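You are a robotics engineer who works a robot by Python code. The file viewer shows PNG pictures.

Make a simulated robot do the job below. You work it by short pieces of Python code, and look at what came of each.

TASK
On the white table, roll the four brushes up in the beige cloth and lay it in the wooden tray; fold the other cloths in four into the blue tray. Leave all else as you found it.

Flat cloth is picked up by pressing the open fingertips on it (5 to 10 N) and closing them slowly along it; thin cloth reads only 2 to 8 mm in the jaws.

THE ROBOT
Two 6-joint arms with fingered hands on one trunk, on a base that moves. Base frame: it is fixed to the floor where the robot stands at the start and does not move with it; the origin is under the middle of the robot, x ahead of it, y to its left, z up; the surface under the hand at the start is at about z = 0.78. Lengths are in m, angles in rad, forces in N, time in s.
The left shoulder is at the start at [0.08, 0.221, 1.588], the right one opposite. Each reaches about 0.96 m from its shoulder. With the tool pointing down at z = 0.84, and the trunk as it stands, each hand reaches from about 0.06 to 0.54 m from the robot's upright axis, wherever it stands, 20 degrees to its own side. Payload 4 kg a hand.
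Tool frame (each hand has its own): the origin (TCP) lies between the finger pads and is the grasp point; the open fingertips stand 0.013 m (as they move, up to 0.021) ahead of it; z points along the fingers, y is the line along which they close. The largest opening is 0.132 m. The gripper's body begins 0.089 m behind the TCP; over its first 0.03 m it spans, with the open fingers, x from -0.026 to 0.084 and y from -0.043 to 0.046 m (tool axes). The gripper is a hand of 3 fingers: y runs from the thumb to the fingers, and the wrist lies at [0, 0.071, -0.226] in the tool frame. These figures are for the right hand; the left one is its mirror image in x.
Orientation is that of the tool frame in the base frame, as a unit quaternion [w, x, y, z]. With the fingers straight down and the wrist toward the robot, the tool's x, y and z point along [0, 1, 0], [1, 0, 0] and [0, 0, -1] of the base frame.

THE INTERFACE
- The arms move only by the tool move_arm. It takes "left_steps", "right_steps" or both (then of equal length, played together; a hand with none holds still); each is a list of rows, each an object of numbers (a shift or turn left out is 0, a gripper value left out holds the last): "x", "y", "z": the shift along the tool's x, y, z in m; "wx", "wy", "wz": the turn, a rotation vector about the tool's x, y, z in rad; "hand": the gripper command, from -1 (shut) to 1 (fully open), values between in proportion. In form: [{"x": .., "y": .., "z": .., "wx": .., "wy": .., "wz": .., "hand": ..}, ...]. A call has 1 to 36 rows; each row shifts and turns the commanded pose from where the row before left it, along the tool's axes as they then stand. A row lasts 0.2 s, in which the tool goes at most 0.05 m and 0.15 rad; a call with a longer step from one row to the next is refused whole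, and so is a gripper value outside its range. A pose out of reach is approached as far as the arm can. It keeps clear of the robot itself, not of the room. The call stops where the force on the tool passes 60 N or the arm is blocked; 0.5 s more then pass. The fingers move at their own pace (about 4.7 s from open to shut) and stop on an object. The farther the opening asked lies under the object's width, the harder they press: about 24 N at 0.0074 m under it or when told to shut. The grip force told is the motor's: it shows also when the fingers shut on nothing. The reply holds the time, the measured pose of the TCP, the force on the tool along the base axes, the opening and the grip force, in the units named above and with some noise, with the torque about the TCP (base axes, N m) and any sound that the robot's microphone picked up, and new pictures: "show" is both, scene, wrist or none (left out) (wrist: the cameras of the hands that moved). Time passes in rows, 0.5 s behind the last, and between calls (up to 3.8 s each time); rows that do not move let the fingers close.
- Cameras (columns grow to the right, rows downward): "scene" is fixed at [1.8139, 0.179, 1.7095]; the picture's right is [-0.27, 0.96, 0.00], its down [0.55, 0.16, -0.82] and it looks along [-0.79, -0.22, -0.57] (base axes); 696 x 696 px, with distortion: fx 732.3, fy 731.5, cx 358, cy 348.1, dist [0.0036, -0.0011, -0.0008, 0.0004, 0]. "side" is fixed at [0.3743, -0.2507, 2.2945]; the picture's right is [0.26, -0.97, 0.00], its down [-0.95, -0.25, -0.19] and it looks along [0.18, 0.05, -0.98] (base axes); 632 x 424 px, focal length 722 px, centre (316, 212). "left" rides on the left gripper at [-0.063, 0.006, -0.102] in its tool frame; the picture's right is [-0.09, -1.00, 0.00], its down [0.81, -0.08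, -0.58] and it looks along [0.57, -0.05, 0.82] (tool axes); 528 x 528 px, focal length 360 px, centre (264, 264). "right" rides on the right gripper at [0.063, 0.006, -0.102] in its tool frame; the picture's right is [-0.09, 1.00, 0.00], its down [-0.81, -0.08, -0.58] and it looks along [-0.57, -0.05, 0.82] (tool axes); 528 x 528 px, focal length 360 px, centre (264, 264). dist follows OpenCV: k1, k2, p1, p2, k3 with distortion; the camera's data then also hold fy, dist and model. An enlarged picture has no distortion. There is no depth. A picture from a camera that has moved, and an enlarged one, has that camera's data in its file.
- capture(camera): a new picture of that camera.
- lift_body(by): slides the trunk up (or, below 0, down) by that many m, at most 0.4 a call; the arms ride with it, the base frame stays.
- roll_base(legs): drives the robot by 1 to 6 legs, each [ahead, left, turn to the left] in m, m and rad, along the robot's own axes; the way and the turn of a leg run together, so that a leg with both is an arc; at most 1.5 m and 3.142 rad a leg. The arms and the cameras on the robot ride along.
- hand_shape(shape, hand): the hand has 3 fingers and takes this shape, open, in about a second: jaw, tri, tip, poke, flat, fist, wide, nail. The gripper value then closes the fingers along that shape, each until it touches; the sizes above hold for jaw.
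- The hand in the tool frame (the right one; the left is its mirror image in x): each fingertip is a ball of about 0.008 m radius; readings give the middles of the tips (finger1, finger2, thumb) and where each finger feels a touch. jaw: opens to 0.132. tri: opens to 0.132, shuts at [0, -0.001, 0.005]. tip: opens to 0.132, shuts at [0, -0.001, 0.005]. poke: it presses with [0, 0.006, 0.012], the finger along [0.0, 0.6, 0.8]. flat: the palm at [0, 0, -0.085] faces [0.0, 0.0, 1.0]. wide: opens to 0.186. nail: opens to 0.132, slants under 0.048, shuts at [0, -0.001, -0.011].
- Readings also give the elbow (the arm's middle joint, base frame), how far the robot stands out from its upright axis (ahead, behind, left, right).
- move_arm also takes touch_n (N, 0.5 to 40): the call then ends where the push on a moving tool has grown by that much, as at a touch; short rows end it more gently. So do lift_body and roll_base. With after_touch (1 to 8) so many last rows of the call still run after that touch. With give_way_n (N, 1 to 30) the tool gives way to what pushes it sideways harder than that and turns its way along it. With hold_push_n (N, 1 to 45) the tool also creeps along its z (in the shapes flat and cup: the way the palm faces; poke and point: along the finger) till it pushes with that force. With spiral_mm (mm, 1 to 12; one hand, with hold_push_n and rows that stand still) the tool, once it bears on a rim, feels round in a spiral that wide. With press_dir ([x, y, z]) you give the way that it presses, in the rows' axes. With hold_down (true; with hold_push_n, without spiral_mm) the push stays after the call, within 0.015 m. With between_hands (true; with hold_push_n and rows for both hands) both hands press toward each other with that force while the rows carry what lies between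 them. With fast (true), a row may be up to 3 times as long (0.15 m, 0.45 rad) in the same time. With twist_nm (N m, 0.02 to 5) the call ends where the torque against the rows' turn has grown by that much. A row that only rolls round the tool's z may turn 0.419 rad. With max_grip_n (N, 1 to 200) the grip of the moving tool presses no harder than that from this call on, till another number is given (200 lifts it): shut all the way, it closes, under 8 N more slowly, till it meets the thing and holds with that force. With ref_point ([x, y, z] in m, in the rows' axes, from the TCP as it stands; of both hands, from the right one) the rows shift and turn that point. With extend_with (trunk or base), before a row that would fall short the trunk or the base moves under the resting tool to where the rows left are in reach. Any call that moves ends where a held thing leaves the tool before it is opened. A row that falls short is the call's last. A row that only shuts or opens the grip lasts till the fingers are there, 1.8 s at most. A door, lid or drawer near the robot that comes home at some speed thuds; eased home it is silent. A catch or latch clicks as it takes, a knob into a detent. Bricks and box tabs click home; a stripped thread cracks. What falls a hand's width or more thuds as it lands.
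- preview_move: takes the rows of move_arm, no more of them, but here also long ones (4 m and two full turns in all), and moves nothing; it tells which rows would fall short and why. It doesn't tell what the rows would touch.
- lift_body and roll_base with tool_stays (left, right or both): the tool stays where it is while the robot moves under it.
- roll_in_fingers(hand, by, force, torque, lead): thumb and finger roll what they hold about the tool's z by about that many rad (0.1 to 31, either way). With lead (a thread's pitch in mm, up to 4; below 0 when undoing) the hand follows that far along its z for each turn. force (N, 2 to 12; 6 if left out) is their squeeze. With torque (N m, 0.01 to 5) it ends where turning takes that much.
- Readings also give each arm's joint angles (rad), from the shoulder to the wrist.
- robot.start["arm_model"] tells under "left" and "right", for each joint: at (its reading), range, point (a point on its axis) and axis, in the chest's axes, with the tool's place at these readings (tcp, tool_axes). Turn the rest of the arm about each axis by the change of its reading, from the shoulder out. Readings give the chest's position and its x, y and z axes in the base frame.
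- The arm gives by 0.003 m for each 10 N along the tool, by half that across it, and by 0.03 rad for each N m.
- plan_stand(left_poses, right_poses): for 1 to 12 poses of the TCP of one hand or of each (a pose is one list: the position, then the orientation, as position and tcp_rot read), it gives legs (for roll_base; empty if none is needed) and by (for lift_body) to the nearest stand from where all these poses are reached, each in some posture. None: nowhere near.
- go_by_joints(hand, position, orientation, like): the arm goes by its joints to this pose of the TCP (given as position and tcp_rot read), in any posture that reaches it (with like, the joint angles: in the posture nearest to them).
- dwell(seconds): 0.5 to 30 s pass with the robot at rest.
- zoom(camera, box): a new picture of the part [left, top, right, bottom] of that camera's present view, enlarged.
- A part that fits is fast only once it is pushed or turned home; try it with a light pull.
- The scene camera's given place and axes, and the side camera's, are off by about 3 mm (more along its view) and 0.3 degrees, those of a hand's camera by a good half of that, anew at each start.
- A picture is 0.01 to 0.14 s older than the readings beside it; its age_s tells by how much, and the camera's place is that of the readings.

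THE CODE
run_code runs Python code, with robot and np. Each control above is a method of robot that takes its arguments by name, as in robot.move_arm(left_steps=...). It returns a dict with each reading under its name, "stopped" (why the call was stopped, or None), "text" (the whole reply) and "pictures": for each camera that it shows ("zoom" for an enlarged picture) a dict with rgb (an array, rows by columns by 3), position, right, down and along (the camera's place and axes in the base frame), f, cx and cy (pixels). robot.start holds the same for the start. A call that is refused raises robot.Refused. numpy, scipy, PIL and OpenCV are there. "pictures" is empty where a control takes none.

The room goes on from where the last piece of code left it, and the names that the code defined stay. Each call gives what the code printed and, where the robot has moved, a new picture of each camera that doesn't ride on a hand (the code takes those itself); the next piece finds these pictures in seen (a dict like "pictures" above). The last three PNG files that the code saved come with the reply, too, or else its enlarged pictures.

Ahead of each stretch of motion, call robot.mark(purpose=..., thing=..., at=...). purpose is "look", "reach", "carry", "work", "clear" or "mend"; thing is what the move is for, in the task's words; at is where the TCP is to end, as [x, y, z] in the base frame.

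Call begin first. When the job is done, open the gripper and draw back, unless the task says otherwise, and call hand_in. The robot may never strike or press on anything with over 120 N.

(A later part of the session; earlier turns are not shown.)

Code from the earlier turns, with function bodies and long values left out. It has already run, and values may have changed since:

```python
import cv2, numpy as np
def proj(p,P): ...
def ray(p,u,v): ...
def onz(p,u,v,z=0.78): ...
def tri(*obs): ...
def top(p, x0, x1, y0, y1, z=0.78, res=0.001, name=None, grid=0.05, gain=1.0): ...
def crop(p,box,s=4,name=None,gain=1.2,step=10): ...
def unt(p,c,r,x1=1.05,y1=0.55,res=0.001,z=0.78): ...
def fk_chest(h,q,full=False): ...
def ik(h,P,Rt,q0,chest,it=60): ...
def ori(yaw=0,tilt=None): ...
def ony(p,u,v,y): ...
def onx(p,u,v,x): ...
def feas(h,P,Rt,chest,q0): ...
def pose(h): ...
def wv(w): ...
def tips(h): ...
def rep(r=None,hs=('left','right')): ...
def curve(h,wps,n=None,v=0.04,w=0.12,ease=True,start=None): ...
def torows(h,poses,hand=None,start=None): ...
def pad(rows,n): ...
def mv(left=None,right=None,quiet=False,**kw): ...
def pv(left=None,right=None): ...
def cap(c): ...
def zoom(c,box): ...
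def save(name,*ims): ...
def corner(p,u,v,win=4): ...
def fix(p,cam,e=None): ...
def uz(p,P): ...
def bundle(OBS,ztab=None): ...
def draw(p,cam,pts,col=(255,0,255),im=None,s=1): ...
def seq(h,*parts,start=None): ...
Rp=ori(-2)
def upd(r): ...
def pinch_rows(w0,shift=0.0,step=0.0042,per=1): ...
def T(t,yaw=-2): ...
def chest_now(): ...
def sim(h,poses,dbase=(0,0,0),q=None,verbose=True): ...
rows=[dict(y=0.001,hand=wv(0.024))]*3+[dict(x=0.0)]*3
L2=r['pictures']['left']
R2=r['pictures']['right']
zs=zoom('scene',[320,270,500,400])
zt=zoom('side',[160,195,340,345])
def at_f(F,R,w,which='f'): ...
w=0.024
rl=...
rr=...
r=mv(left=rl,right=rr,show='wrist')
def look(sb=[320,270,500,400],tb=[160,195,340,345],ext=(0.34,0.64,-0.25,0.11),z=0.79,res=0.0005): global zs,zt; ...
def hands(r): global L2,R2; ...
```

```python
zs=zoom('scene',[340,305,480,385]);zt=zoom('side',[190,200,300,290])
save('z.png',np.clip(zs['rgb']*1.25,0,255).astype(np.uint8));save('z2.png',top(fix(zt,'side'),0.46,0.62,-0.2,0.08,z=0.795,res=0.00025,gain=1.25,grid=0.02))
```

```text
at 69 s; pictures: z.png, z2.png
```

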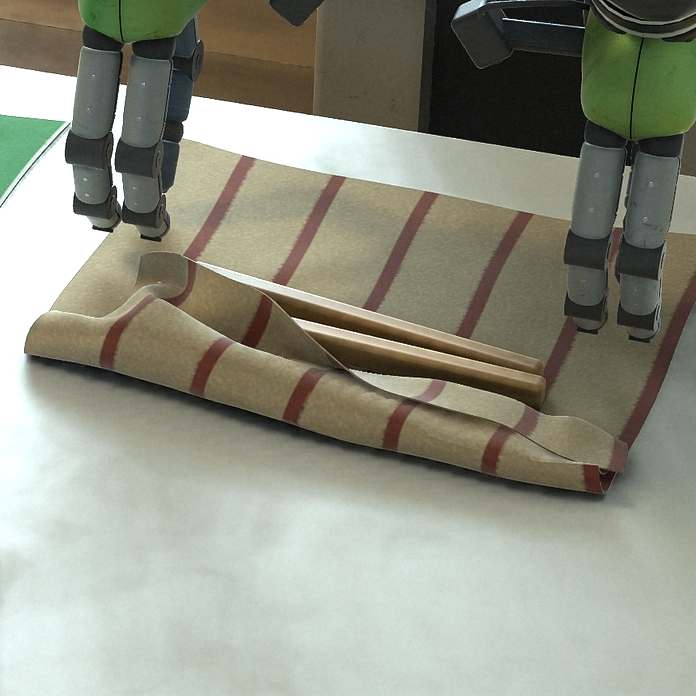

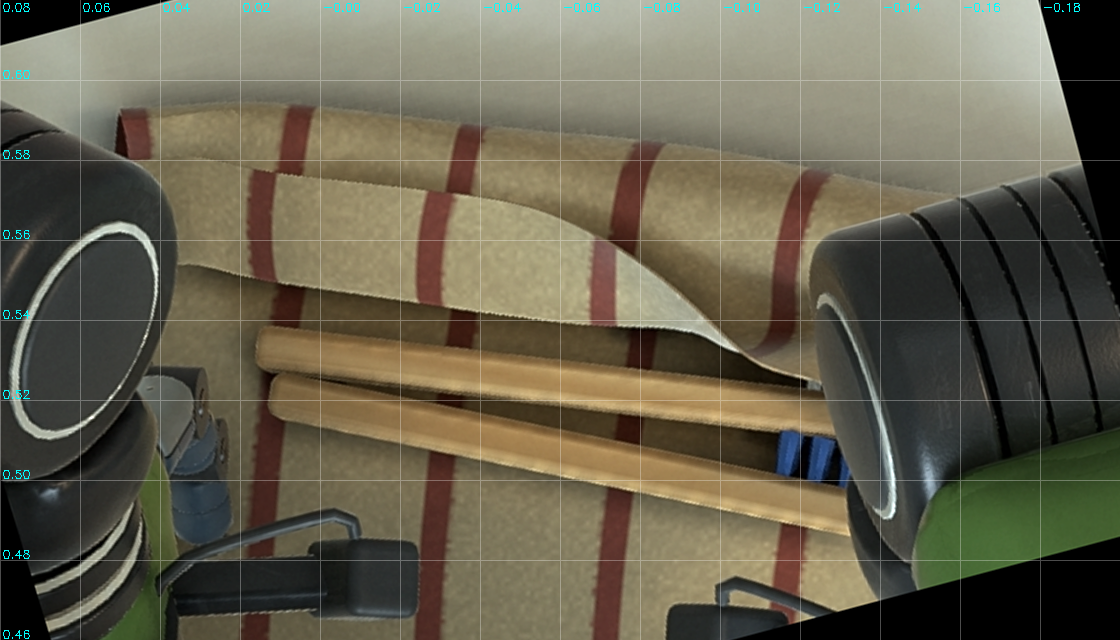

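```python
ft=fix(zt,'side');fz=fix(zs,'scene')
def tv(c,r,x1=0.62,y1=0.08,res=0.00025,z=0.795): return tuple(proj(ft,[x1-r*res,y1-c*res,z]))
for n,a,b in [('edge s2',(263,171),(518,429)),('edge s3',(438,193),(418,402)),('edge s4',(606,243),(318,357)),('apex s2',(264,281),(532,405)),('apex s3',(429,304),(438,381)),('white end',(257,345),(545,381)),('blue end',(271,392),(542,362)),('fold end',(118,112),(603,494))]:
    print(n,tri((ft,*tv(*a)),(fz,*b)))
save('z.png',crop(zs,[280,320,660,520],3,gain=1.4,step=20))
```

```text
edge s2 (array([0.5769, 0.0131, 0.7988]), [0.00052549255806059, 0.0005254925580605734])
edge s3 (array([ 0.5713, -0.031 ,  0.8001]), [0.0007407321270713086, 0.0007407321270713631])
edge s4 (array([ 0.5586, -0.0756,  0.8062]), [0.002879416044354522, 0.0028794160443544803])
apex s2 (array([0.5501, 0.0142, 0.7928]), [0.0001834293839936978, 0.00018342938399358862])
apex s3 (array([ 0.5444, -0.0276,  0.7932]), [0.0006028756227787075, 0.0006028756227787616])
white end (array([0.5338, 0.0162, 0.7946]), [0.00037052926157042377, 0.0003705292615703549])
blue end (array([0.5219, 0.0126, 0.7958]), [0.0004490003517614187, 0.00044900035176140995])
fold end (array([0.5935, 0.0526, 0.7849]), [4.376897206630147e-05, 4.376897206627446e-05])
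at 69 s; pictures: z.png
```

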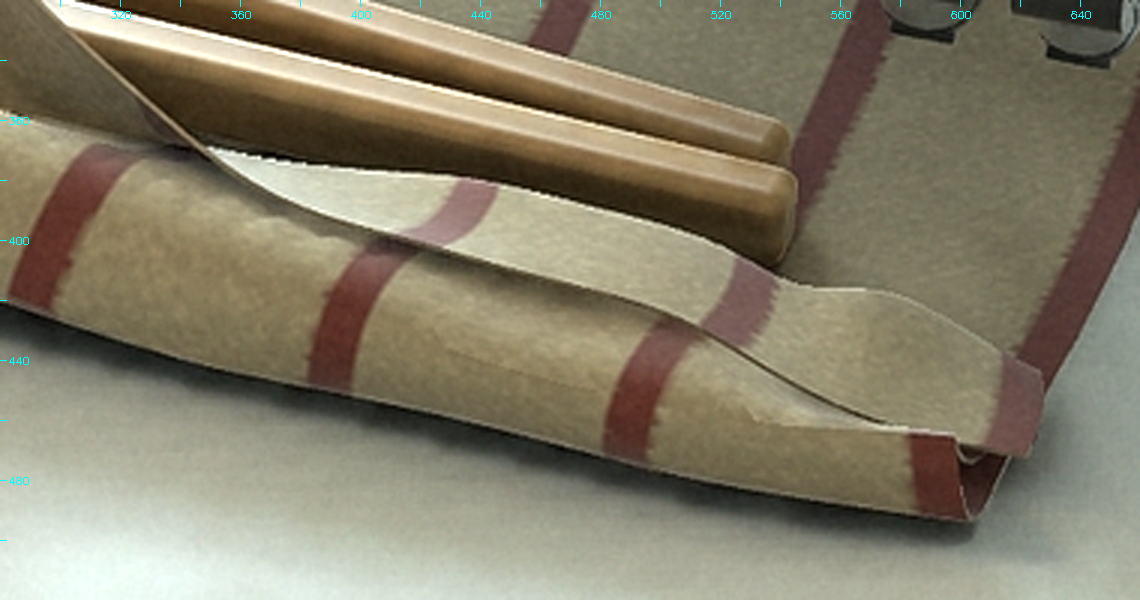

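```python
robot.mark(purpose='mend',thing='beige cloth',at=[0.50,0.06,0.81])
w=0.04;Rq=T(0)
F=lambda x,y,z:(at_f([x,y,z],Rq,w),Rq)
pl=curve('left',[F(0.50,0.025,0.828),F(0.56,-0.06,0.835),F(0.567,-0.088,0.816)],n=10)
pl2=curve('left',[F(0.540,-0.078,0.811),F(0.527,-0.03,0.809),F(0.528,0.06,0.807)],n=14,start=pl[-1])
rl=torows('left',pl+pl2,[None]+[wv(w)]*23)
rr=seq('right',([([0.425,-0.18,0.815],Rp),([0.395,-0.176,0.815],Rp)],6,wv(0.03)))
sim('left',pl+pl2);pv(left=rl,right=rr)
r=mv(left=rl,right=rr,show='wrist');hands(r);look()
```

```text
left elbow y max 0.198 min 0.114, z min 1.18 | wrist y max 0.058 z min 1.04 | err max 0.0002 at 11 | dq max 0.08 | q end [-0.39 -0.16  0.    1.42  0.25 -1.92  0.37]
every row is in reach
left fingertips at the last pose, as now bent (base frame): [[0.518, 0.048, 0.806], [0.519, 0.072, 0.807], [0.478, 0.062, 0.808]]
right fingertips at the last pose, as now bent (base frame): [[0.415, -0.165, 0.81], [0.414, -0.188, 0.81], [0.373, -0.175, 0.811]]
stopped: None | t 74.1 | base [0.2225, -0.0506, -0.007] chest z 1.5524
left [0.499  0.0611 0.8115] z [-0. -0. -1.] y [ 1.   -0.04  0.  ] F [-0.2, 0.3, 0.3] w 0.0396 g 0.1 q [-0.396, -0.169, 0.0, 1.435, 0.25, -1.918, 0.372]
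    tips [[0.5271, 0.0485, 0.8059], [0.5278, 0.0724, 0.8065], [0.4695, 0.0615, 0.8076]]
right [ 0.3951 -0.176   0.8151] z [-0.  0. -1.] y [ 1.   -0.04 -0.  ] F [0.1, 0.4, 0.2] w 0.03 g 0.0 q [-0.508, -0.422, 0.0, 1.639, 0.347, -1.827, 0.518]
    tips [[0.4185, -0.1653, 0.8098], [0.4177, -0.1895, 0.8104], [0.3706, -0.1753, 0.8104]]
at 74 s; pictures: scene, side, h.png, z.png
```

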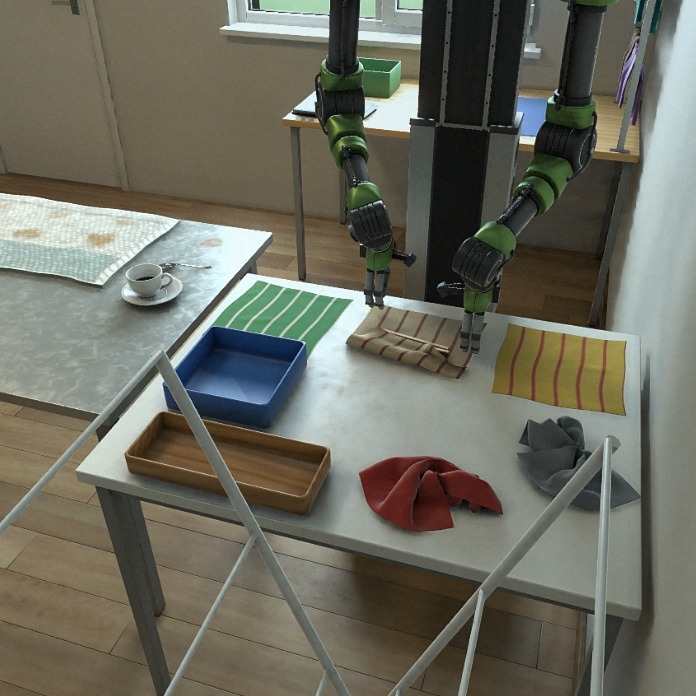

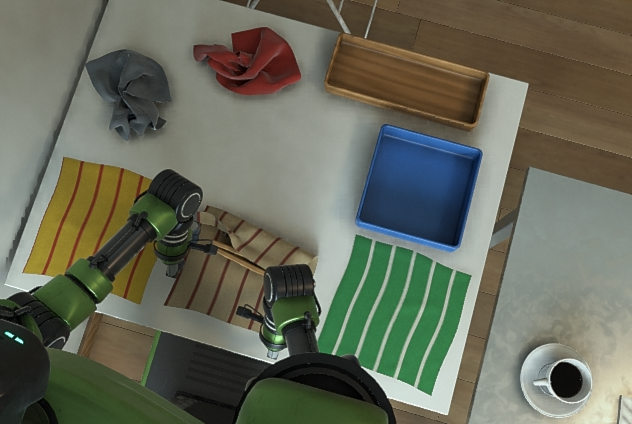

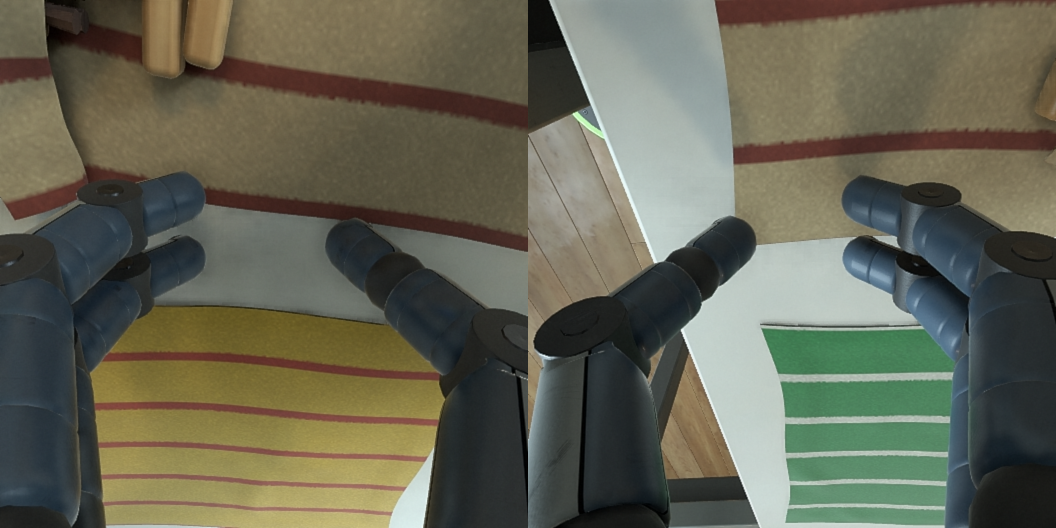

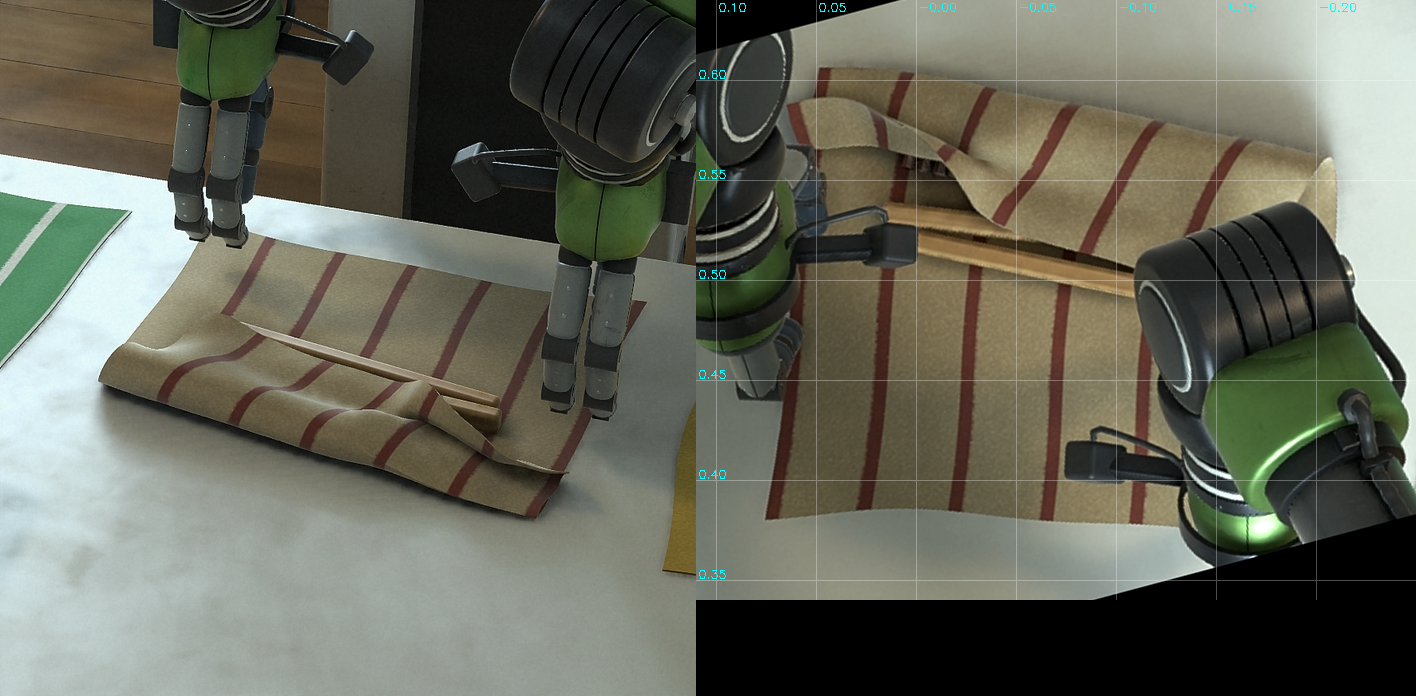

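```python
zs=zoom('scene',[400,325,490,390]);zt=zoom('side',[185,195,265,255])
ft=fix(zt,'side');fz=fix(zs,'scene')
save('z.png',crop(zs,[0,100,696,600],1.5,gain=1.4,step=20));save('z2.png',crop(zt,[0,0,632,424],1.6,gain=1.3,step=20))
```

```text
at 74 s; pictures: z.png, z2.png
```

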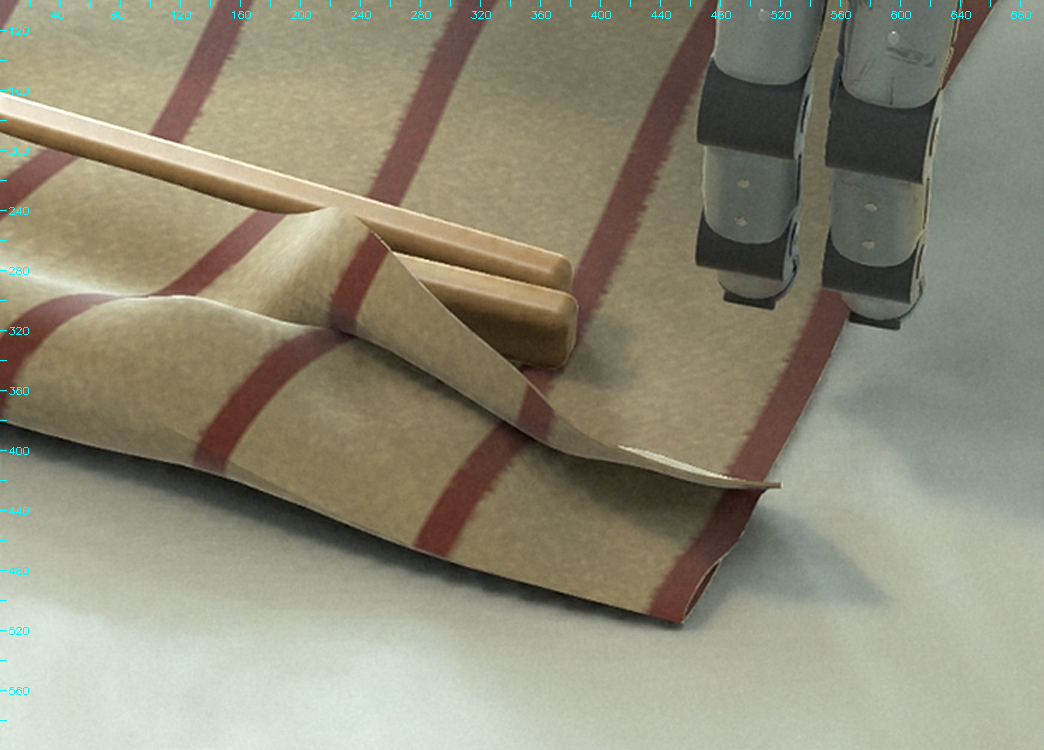

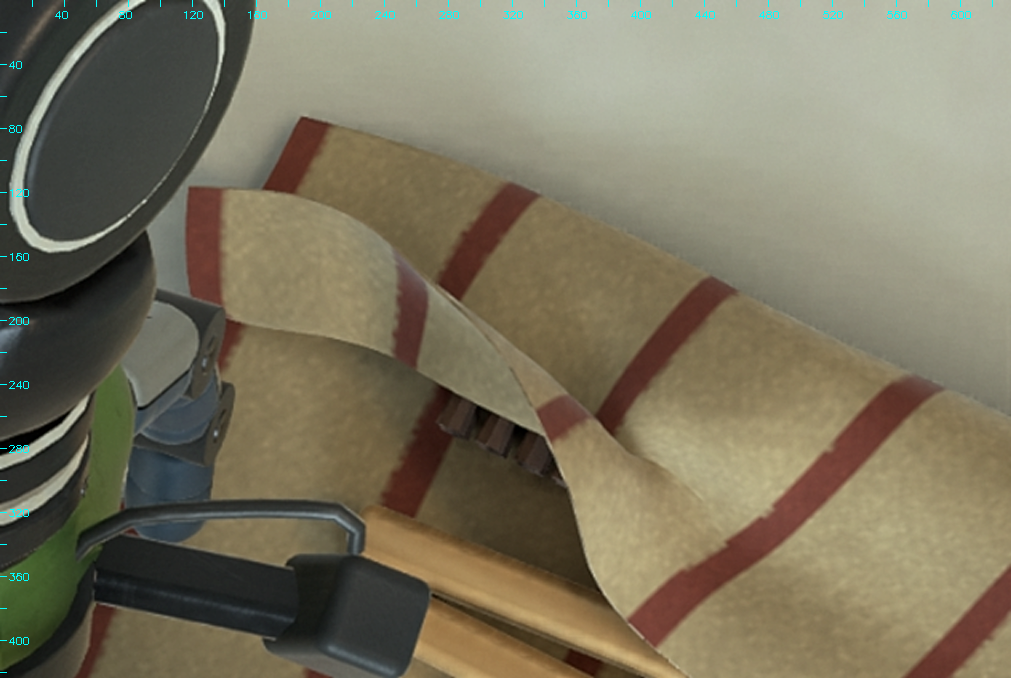

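```python
for n,a,b in [('corner',(118,116),(519,424)),('edge s2',(249,157),(357,357)),('edge s3',(339,258),(254,260)),('edge s4',(398,393),(175,240)),('fold',(189,73),(455,516))]:
    print(n,tri((ft,*a),(fz,*b)))
print('apex s2',onz(ft,254,226,0.798),'apex s1',onz(ft,135,192,0.795),'brown bristle tips',onz(ft,283,272,0.79))
```

```text
corner (array([0.5868, 0.0626, 0.8006]), [0.00032073278261281576, 0.00032073278261276236])
edge s2 (array([0.5836, 0.0183, 0.8116]), [0.0013010120470898713, 0.0013010120470899006])
edge s3 (array([ 0.56  , -0.0162,  0.8206]), [0.0001984633227491314, 0.00019846332274918752])
edge s4 (array([ 0.5284, -0.0425,  0.801 ]), [0.0014761795125125953, 0.0014761795125126807])
fold (array([0.6076, 0.0499, 0.7822]), [0.00011880046906812733, 0.00011880046906809669])
apex s2 [0.5655 0.0147 0.798 ] apex s1 [0.5667 0.0525 0.795 ] brown bristle tips [0.5554 0.0038 0.79  ]
at 74 s; pictures: none, as the robot has not moved
```

```python
robot.mark(purpose='mend',thing='beige cloth',at=[0.572,0.016,0.812])
rl=seq('left',([([0.525,0.055,0.838],Rp),([0.568,0.022,0.840],None),([0.572,0.016,0.8125],Rp)],10,wv(0.042)),(None,1,None))+[dict(hand=-1.0),dict(x=0.0)]
r=mv(left=rl,show='wrist');hands(r);look()
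```

```text
stopped: None | t 79.9 | base [0.2225, -0.0506, -0.007] chest z 1.5524
left [0.5719 0.0158 0.8125] z [-0.  0. -1.] y [ 1.   -0.03 -0.  ] F [-0.1, 0.1, 0.2] w 0.0 g 24.2 q [-0.431, 0.061, 0.0, 1.196, 0.274, -1.901, 0.414]
    tips [[0.5736, 0.0036, 0.8063], [0.5746, 0.0287, 0.8072], [0.5671, 0.0159, 0.8083]]
at 80 s; pictures: scene, side, h.png, z.png
```

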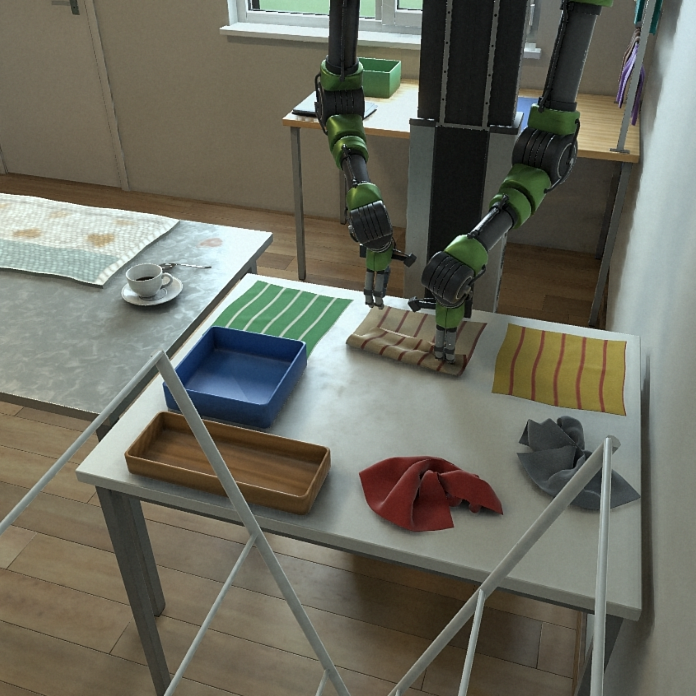

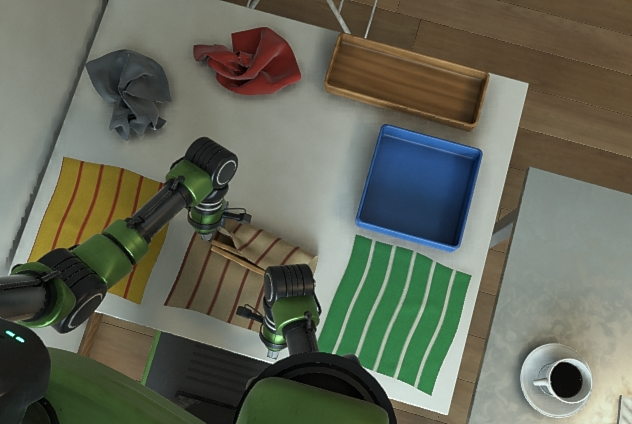

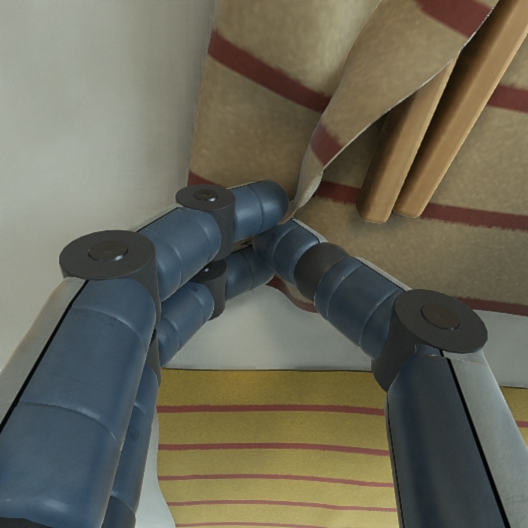

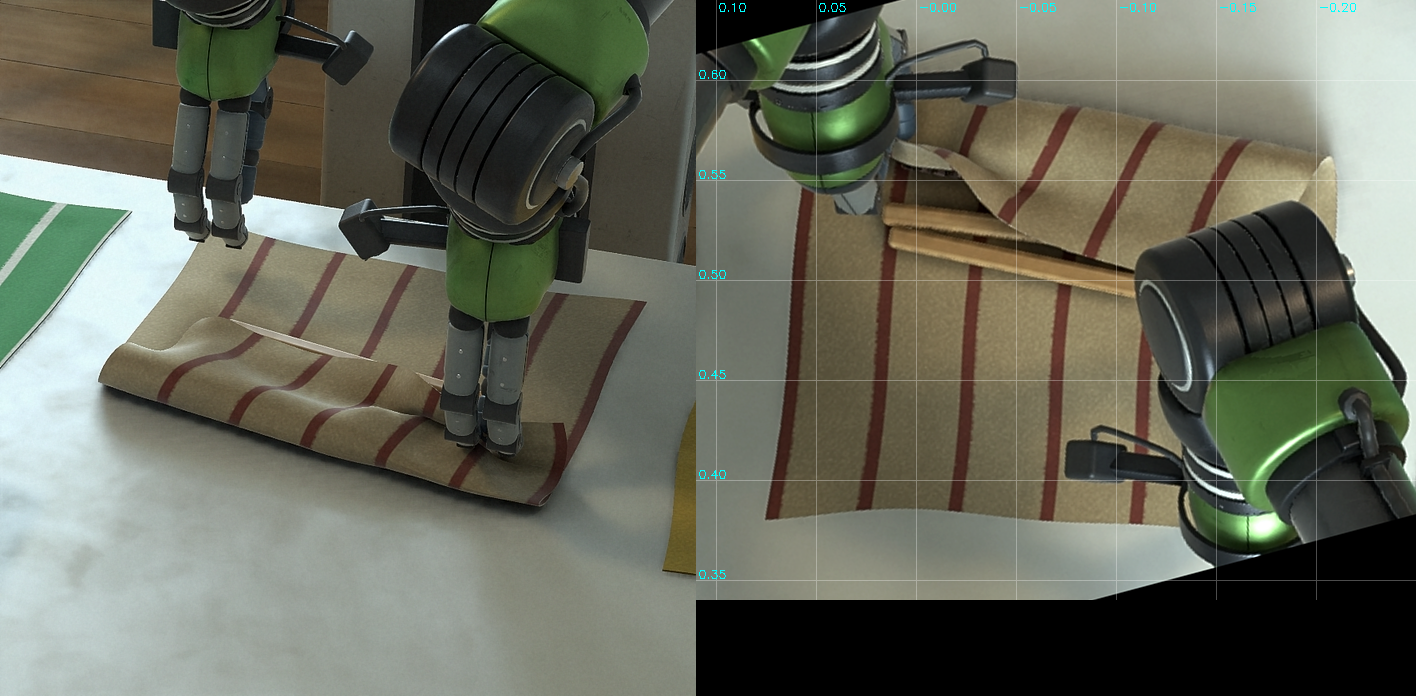

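```python
rl=seq('left',([([0.555,0.017,0.826],T(12)),([0.52,0.019,0.826],T(30)),([0.498,0.02,0.813],T(40))],11,None))
r=mv(left=rl,show='wrist');hands(r);look()
```

```text
stopped: None | t 82.6 | base [0.2225, -0.0506, -0.007] chest z 1.5524
left [0.4978 0.0204 0.8132] z [ 0.64 -0.01 -0.77] y [ 0.76 -0.04  0.64] F [-0.2, 0.9, 0.6] w 0.0 g 23.8 q [-0.97, -0.421, 0.0, 1.607, -0.012, -1.201, 0.949]
    tips [[0.5017, 0.0088, 0.8084], [0.5021, 0.0316, 0.811], [0.4968, 0.0205, 0.8069]]
at 83 s; pictures: scene, side, h.png, z.png
```

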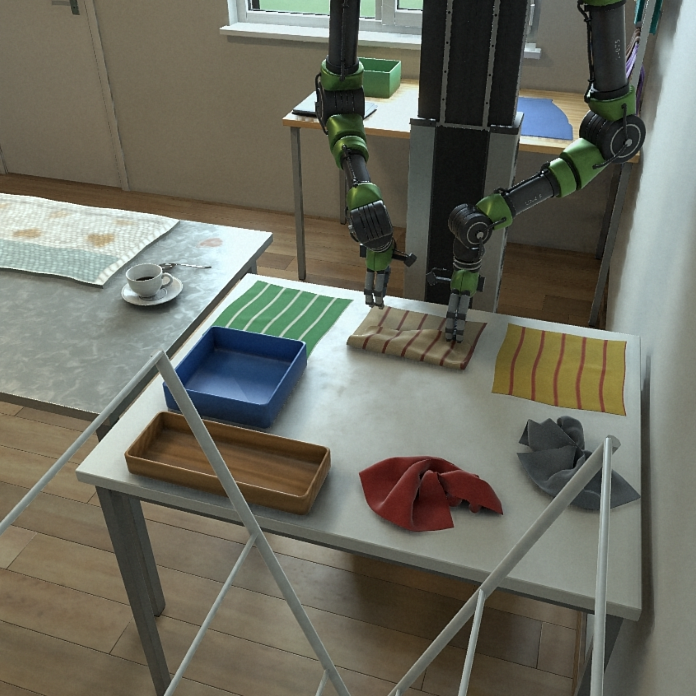

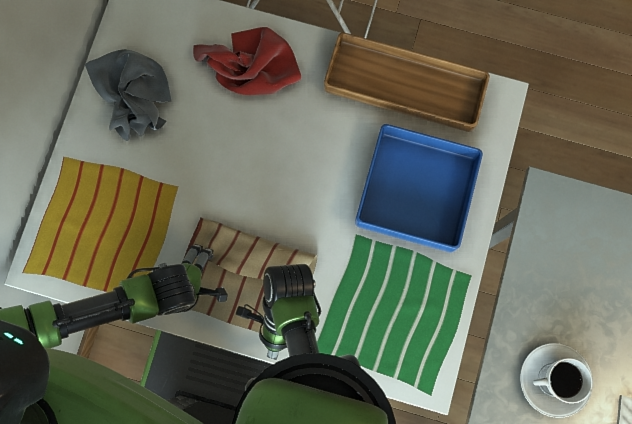

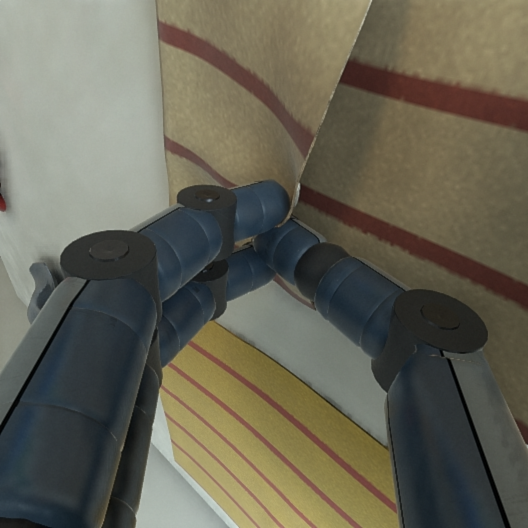

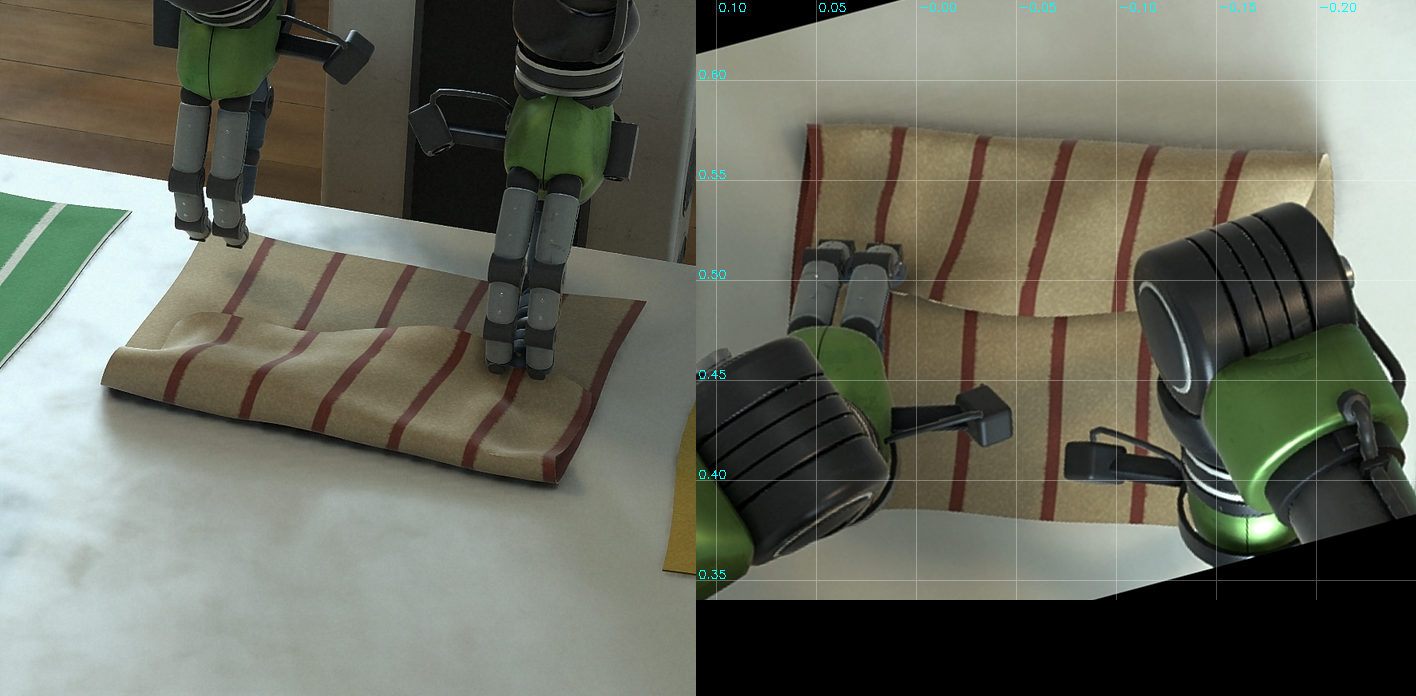

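```python
robot.mark(purpose='reach',thing='beige cloth',at=[0.405,0.046,0.796])
rl=seq('left',([([0.496,0.02,0.812],T(40))],3,wv(0.022)),([([0.47,0.026,0.815],T(30)),([0.43,0.04,0.82],T(10)),([0.405,0.046,0.813],Rp)],10,wv(0.028)))
sim('left',curve('left',[([0.47,0.026,0.815],T(30)),([0.43,0.04,0.82],T(10)),([0.405,0.046,0.813],Rp)]))
r=mv(left=rl,show='wrist');L2=r['pictures']['left'];R2=cap('right');look()
save('t.png',top(fix(L2,'left'),0.34,0.50,-0.03,0.11,z=0.7815,res=0.0003,grid=0.02),top(fix(R2,'right'),0.34,0.50,-0.25,-0.11,z=0.7815,res=0.0003,grid=0.02))
```

```text
left elbow y max 0.269 min 0.227, z min 1.19 | wrist y max 0.044 z min 1.04 | err max 0.0000 at 3 | dq max 0.11 | q end [-0.63 -0.35  0.    1.58  0.38 -1.82  0.58]
stopped: None | t 85.8 | base [0.2225, -0.0506, -0.007] chest z 1.5524
left [0.4049 0.0459 0.8135] z [ 0.  0. -1.] y [ 1.   -0.03 -0.  ] F [0.1, -0.1, -0.4] w 0.0281 g 0.0 q [-0.637, -0.356, 0.0, 1.592, 0.389, -1.817, 0.597]
    tips [[0.4267, 0.0334, 0.8089], [0.427, 0.0573, 0.8086], [0.3807, 0.0461, 0.809]]
at 86 s; pictures: scene, side, z.png, t.png
```

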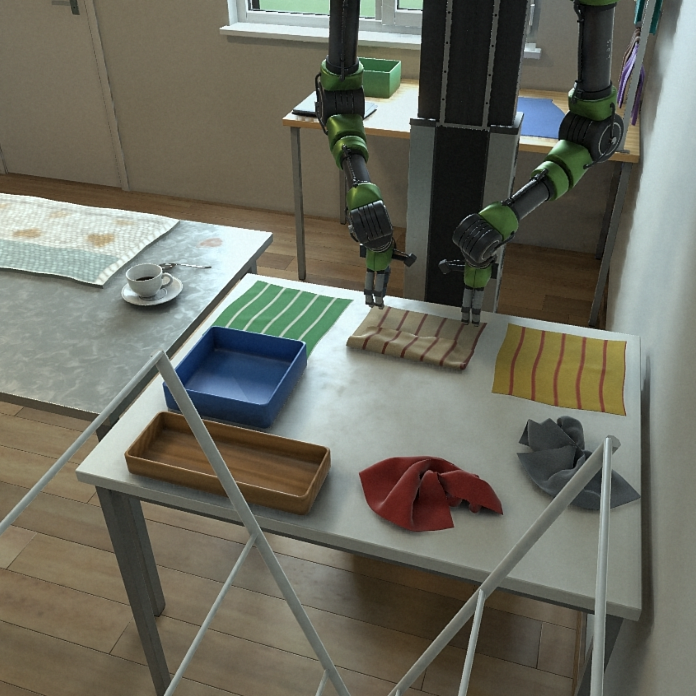

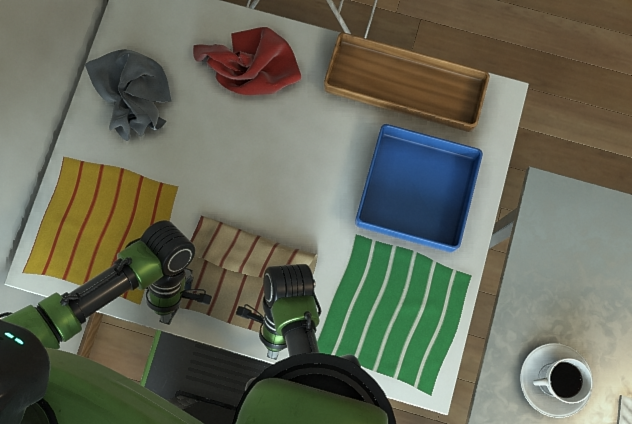

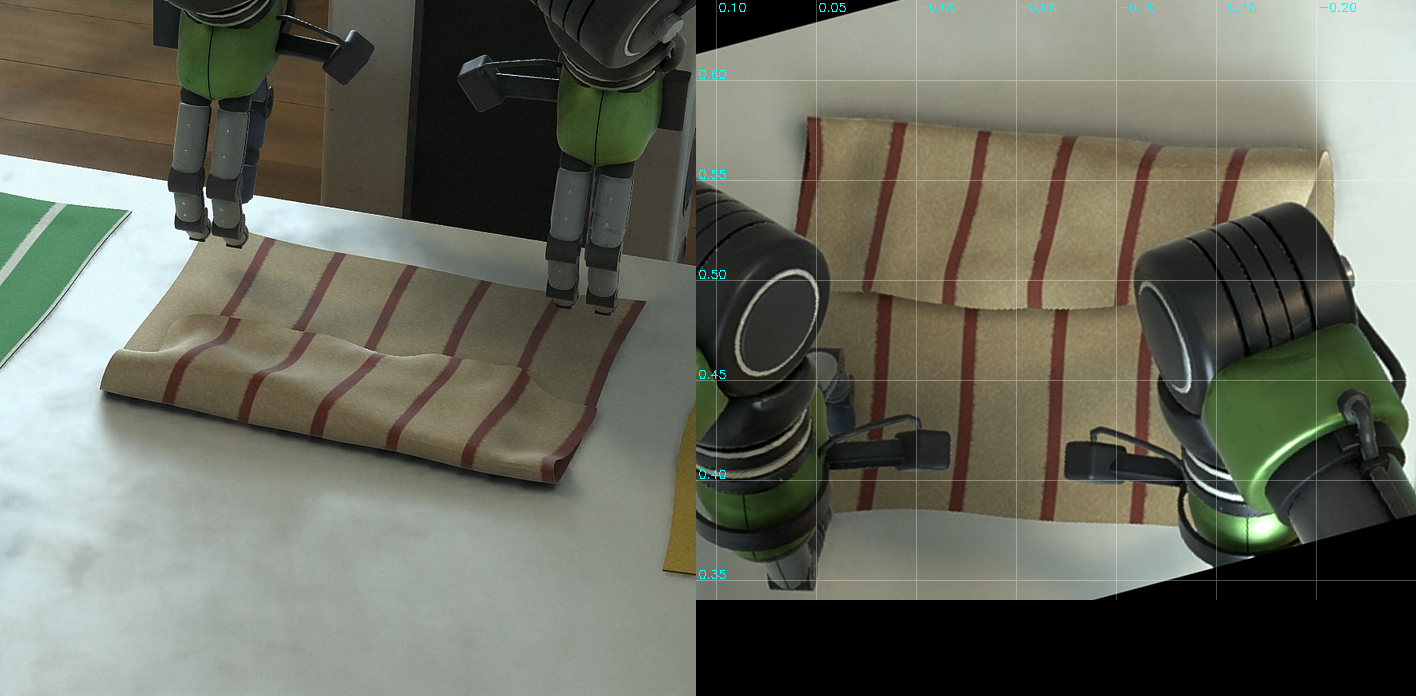

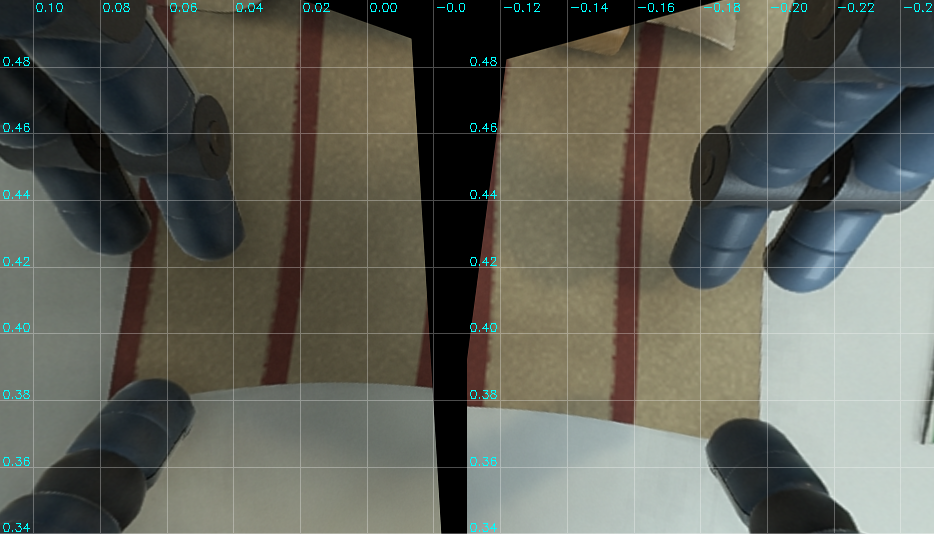

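```python
robot.mark(purpose='reach',thing='beige cloth',at=[0.409,0.046,0.795])
rl=seq('left',([([0.4095,0.046,0.7972],Rp)],4,None));rr=seq('right',([([0.398,-0.174,0.7972],Rp)],4,None))
r=mv(left=rl,right=rr,quiet=True)
robot.mark(purpose='work',thing='beige cloth',at=[0.415,0.046,0.795])
rows=[dict(x=0.0)]*5+[dict(y=0.0012,hand=-1.0)]*6+[dict(x=0.0)]*2
r=mv(left=rows,right=rows,hold_push_n=7,show='wrist');hands(r)
```

```text
stopped: None | t 90.6 | base [0.2224, -0.0506, -0.007] chest z 1.5523
left [0.4174 0.0451 0.7939] z [ 0.  0. -1.] y [ 1.   -0.04  0.  ] F [0.5, -2.1, 2.1] w 0.0 g 24.1 q [-0.607, -0.307, 0.0, 1.492, 0.365, -1.784, 0.545]
    tips [[0.4187, 0.0335, 0.7904], [0.4198, 0.057, 0.7896], [0.4095, 0.0454, 0.7905]]
right [ 0.4052 -0.1735  0.7947] z [-0.  0. -1.] y [ 1.   -0.03 -0.  ] F [-1.0, 1.2, 3.7] w 0.0 g 23.9 q [-0.492, -0.372, 0.0, 1.539, 0.337, -1.785, 0.485]
    tips [[0.4079, -0.1615, 0.7899], [0.4102, -0.1856, 0.7902], [0.3987, -0.1736, 0.7911]]
at 91 s; pictures: scene, side, h.png
```

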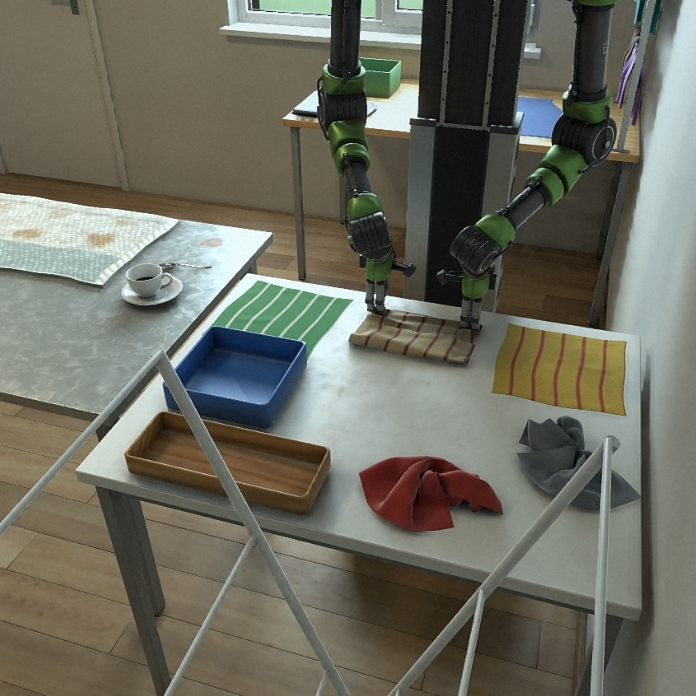

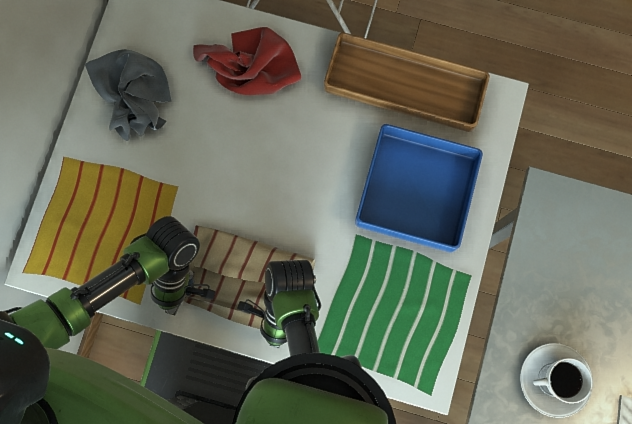

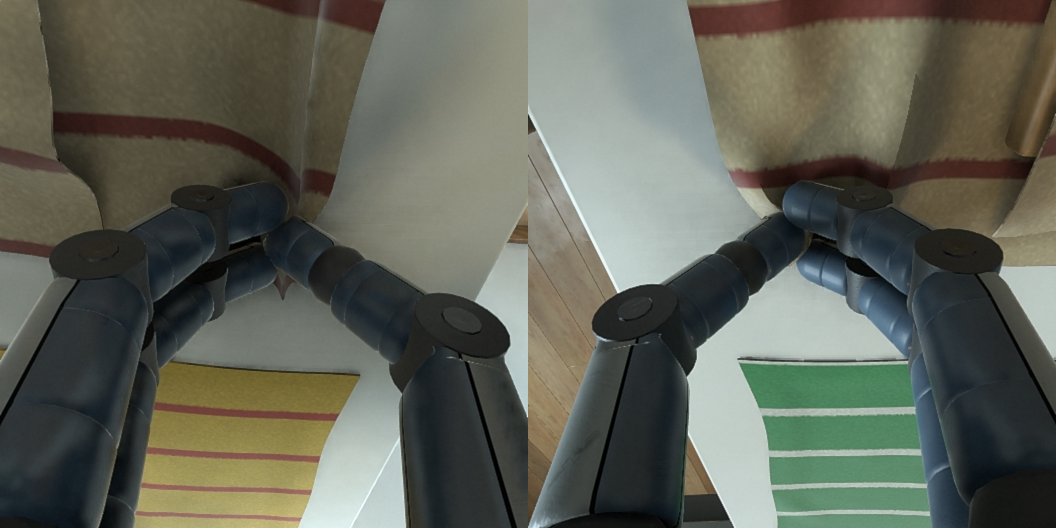

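```python
robot.mark(purpose='work',thing='beige cloth',at=[0.50,0.04,0.88])
rl=seq('left',([([0.424,0.043,0.815],T(3)),([0.452,0.041,0.845],T(10))],8,None));rr=seq('right',([([0.411,-0.172,0.815],T(3)),([0.435,-0.173,0.84],T(10))],8,None))
r=mv(left=rl,right=rr,show='wrist');hands(r);look()
```

```text
stopped: None | t 93.0 | base [0.2225, -0.0506, -0.007] chest z 1.5524
left [0.452  0.0418 0.8441] z [ 0.17  0.   -0.99] y [ 0.98 -0.04  0.17] F [-0.4, 0.0, -0.3] w 0.0 g 23.9 q [-0.634, -0.375, 0.0, 1.728, 0.29, -1.794, 0.609]
    tips [[0.454, 0.0303, 0.8409], [0.455, 0.0537, 0.8403], [0.4448, 0.0421, 0.8394]]
right [ 0.4352 -0.1732  0.8383] z [ 0.17 -0.   -0.98] y [ 0.98 -0.04  0.17] F [-0.6, 0.9, 0.3] w 0.0 g 24.1 q [-0.524, -0.454, 0.0, 1.761, 0.274, -1.754, 0.539]
    tips [[0.4387, -0.1612, 0.834], [0.4395, -0.1846, 0.8341], [0.4319, -0.1725, 0.8331]]
at 93 s; pictures: scene, side, h.png, z.png
```

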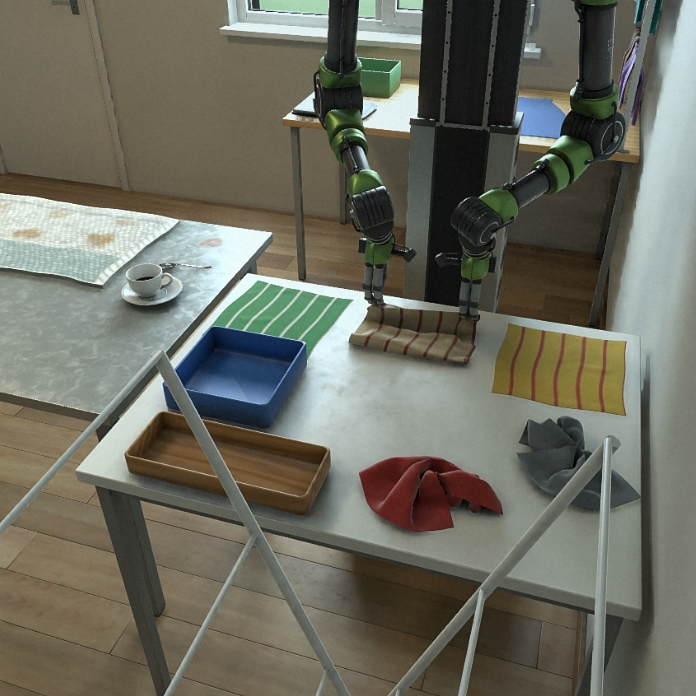

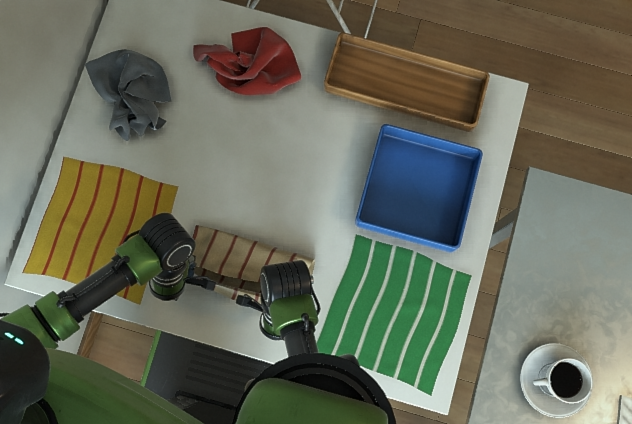

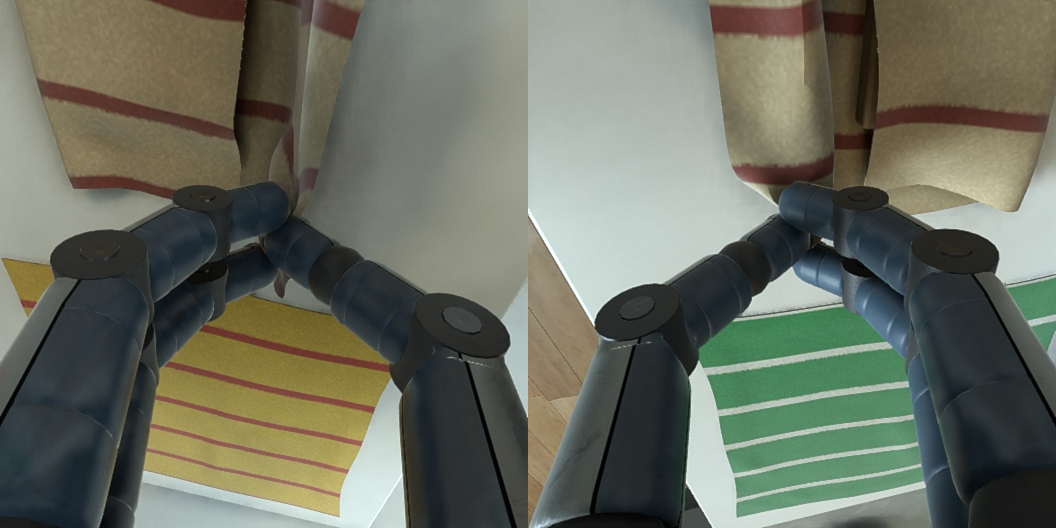

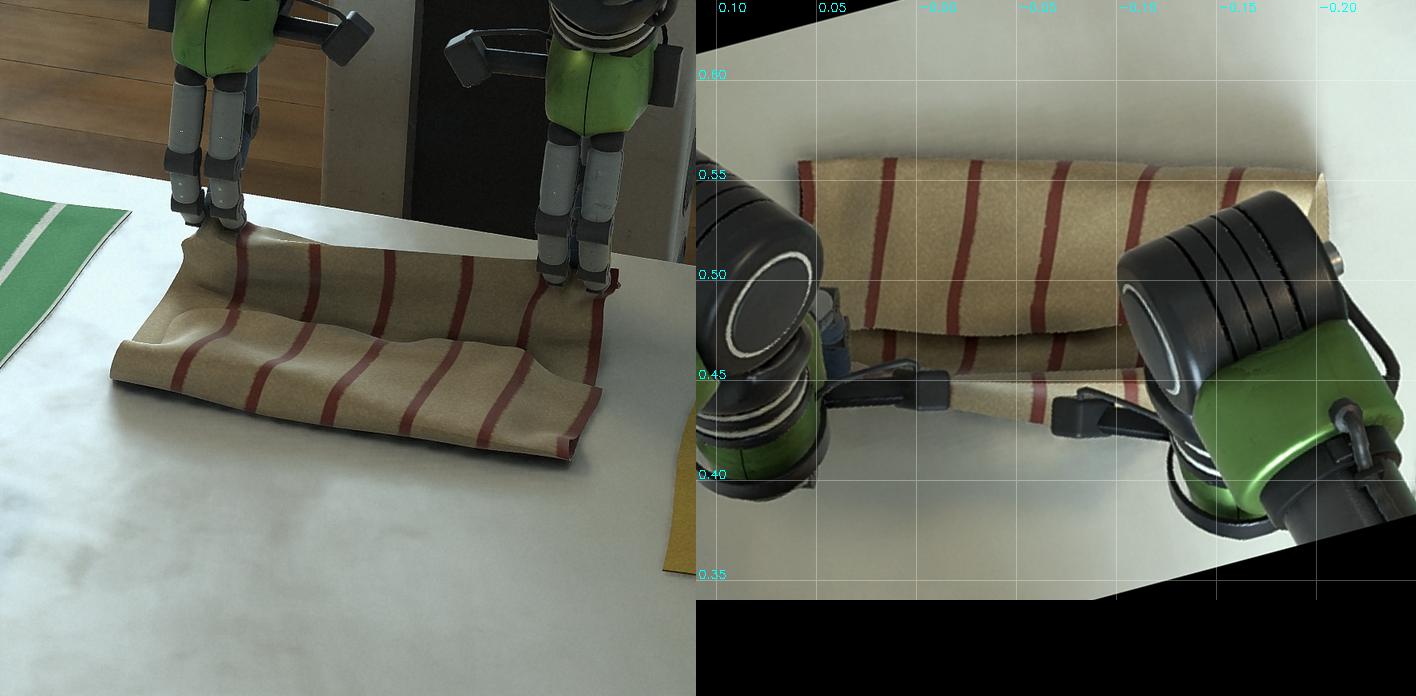

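```python
pl=curve('left',[([0.478,0.041,0.872],T(17)),([0.497,0.041,0.890],T(22))],n=9);pr=curve('right',[([0.463,-0.173,0.880],T(17)),([0.484,-0.174,0.906],T(22))],n=9)
sim('left',pl);sim('right',pr)
r=mv(left=torows('left',pl),right=torows('right',pr),show='wrist');hands(r);look()
```

```text
left elbow y max 0.241 min 0.232, z min 1.19 | wrist y max 0.039 z min 1.08 | err max 0.0001 at 4 | dq max 0.03 | q end [-0.64 -0.41  0.    1.89  0.17 -1.75  0.62]
right elbow y max -0.333 min -0.341, z min 1.20 | wrist y max -0.175 z min 1.08 | err max 0.0002 at 4 | dq max 0.03 | q end [-0.51 -0.5   0.    1.99  0.17 -1.76  0.55]
stopped: None | t 95.4 | base [0.2225, -0.0506, -0.007] chest z 1.5524
left [0.4959 0.0412 0.8899] z [ 0.38 -0.   -0.93] y [ 0.93 -0.03  0.38] F [-0.5, 0.5, 0.1] w 0.0 g 24.3 q [-0.649, -0.422, 0.0, 1.901, 0.173, -1.737, 0.634]
    tips [[0.4982, 0.0287, 0.8867], [0.4996, 0.0531, 0.8868], [0.4899, 0.0414, 0.8838]]
right [ 0.4836 -0.1743  0.9063] z [ 0.38 -0.   -0.93] y [ 0.92 -0.04  0.38] F [-1.1, 1.3, -1.0] w 0.0 g 24.0 q [-0.525, -0.51, 0.0, 2.002, 0.173, -1.751, 0.557]
    tips [[0.488, -0.1623, 0.9029], [0.4887, -0.1857, 0.9031], [0.4814, -0.1736, 0.9006]]
at 95 s; pictures: scene, side, h.png, z.png
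```

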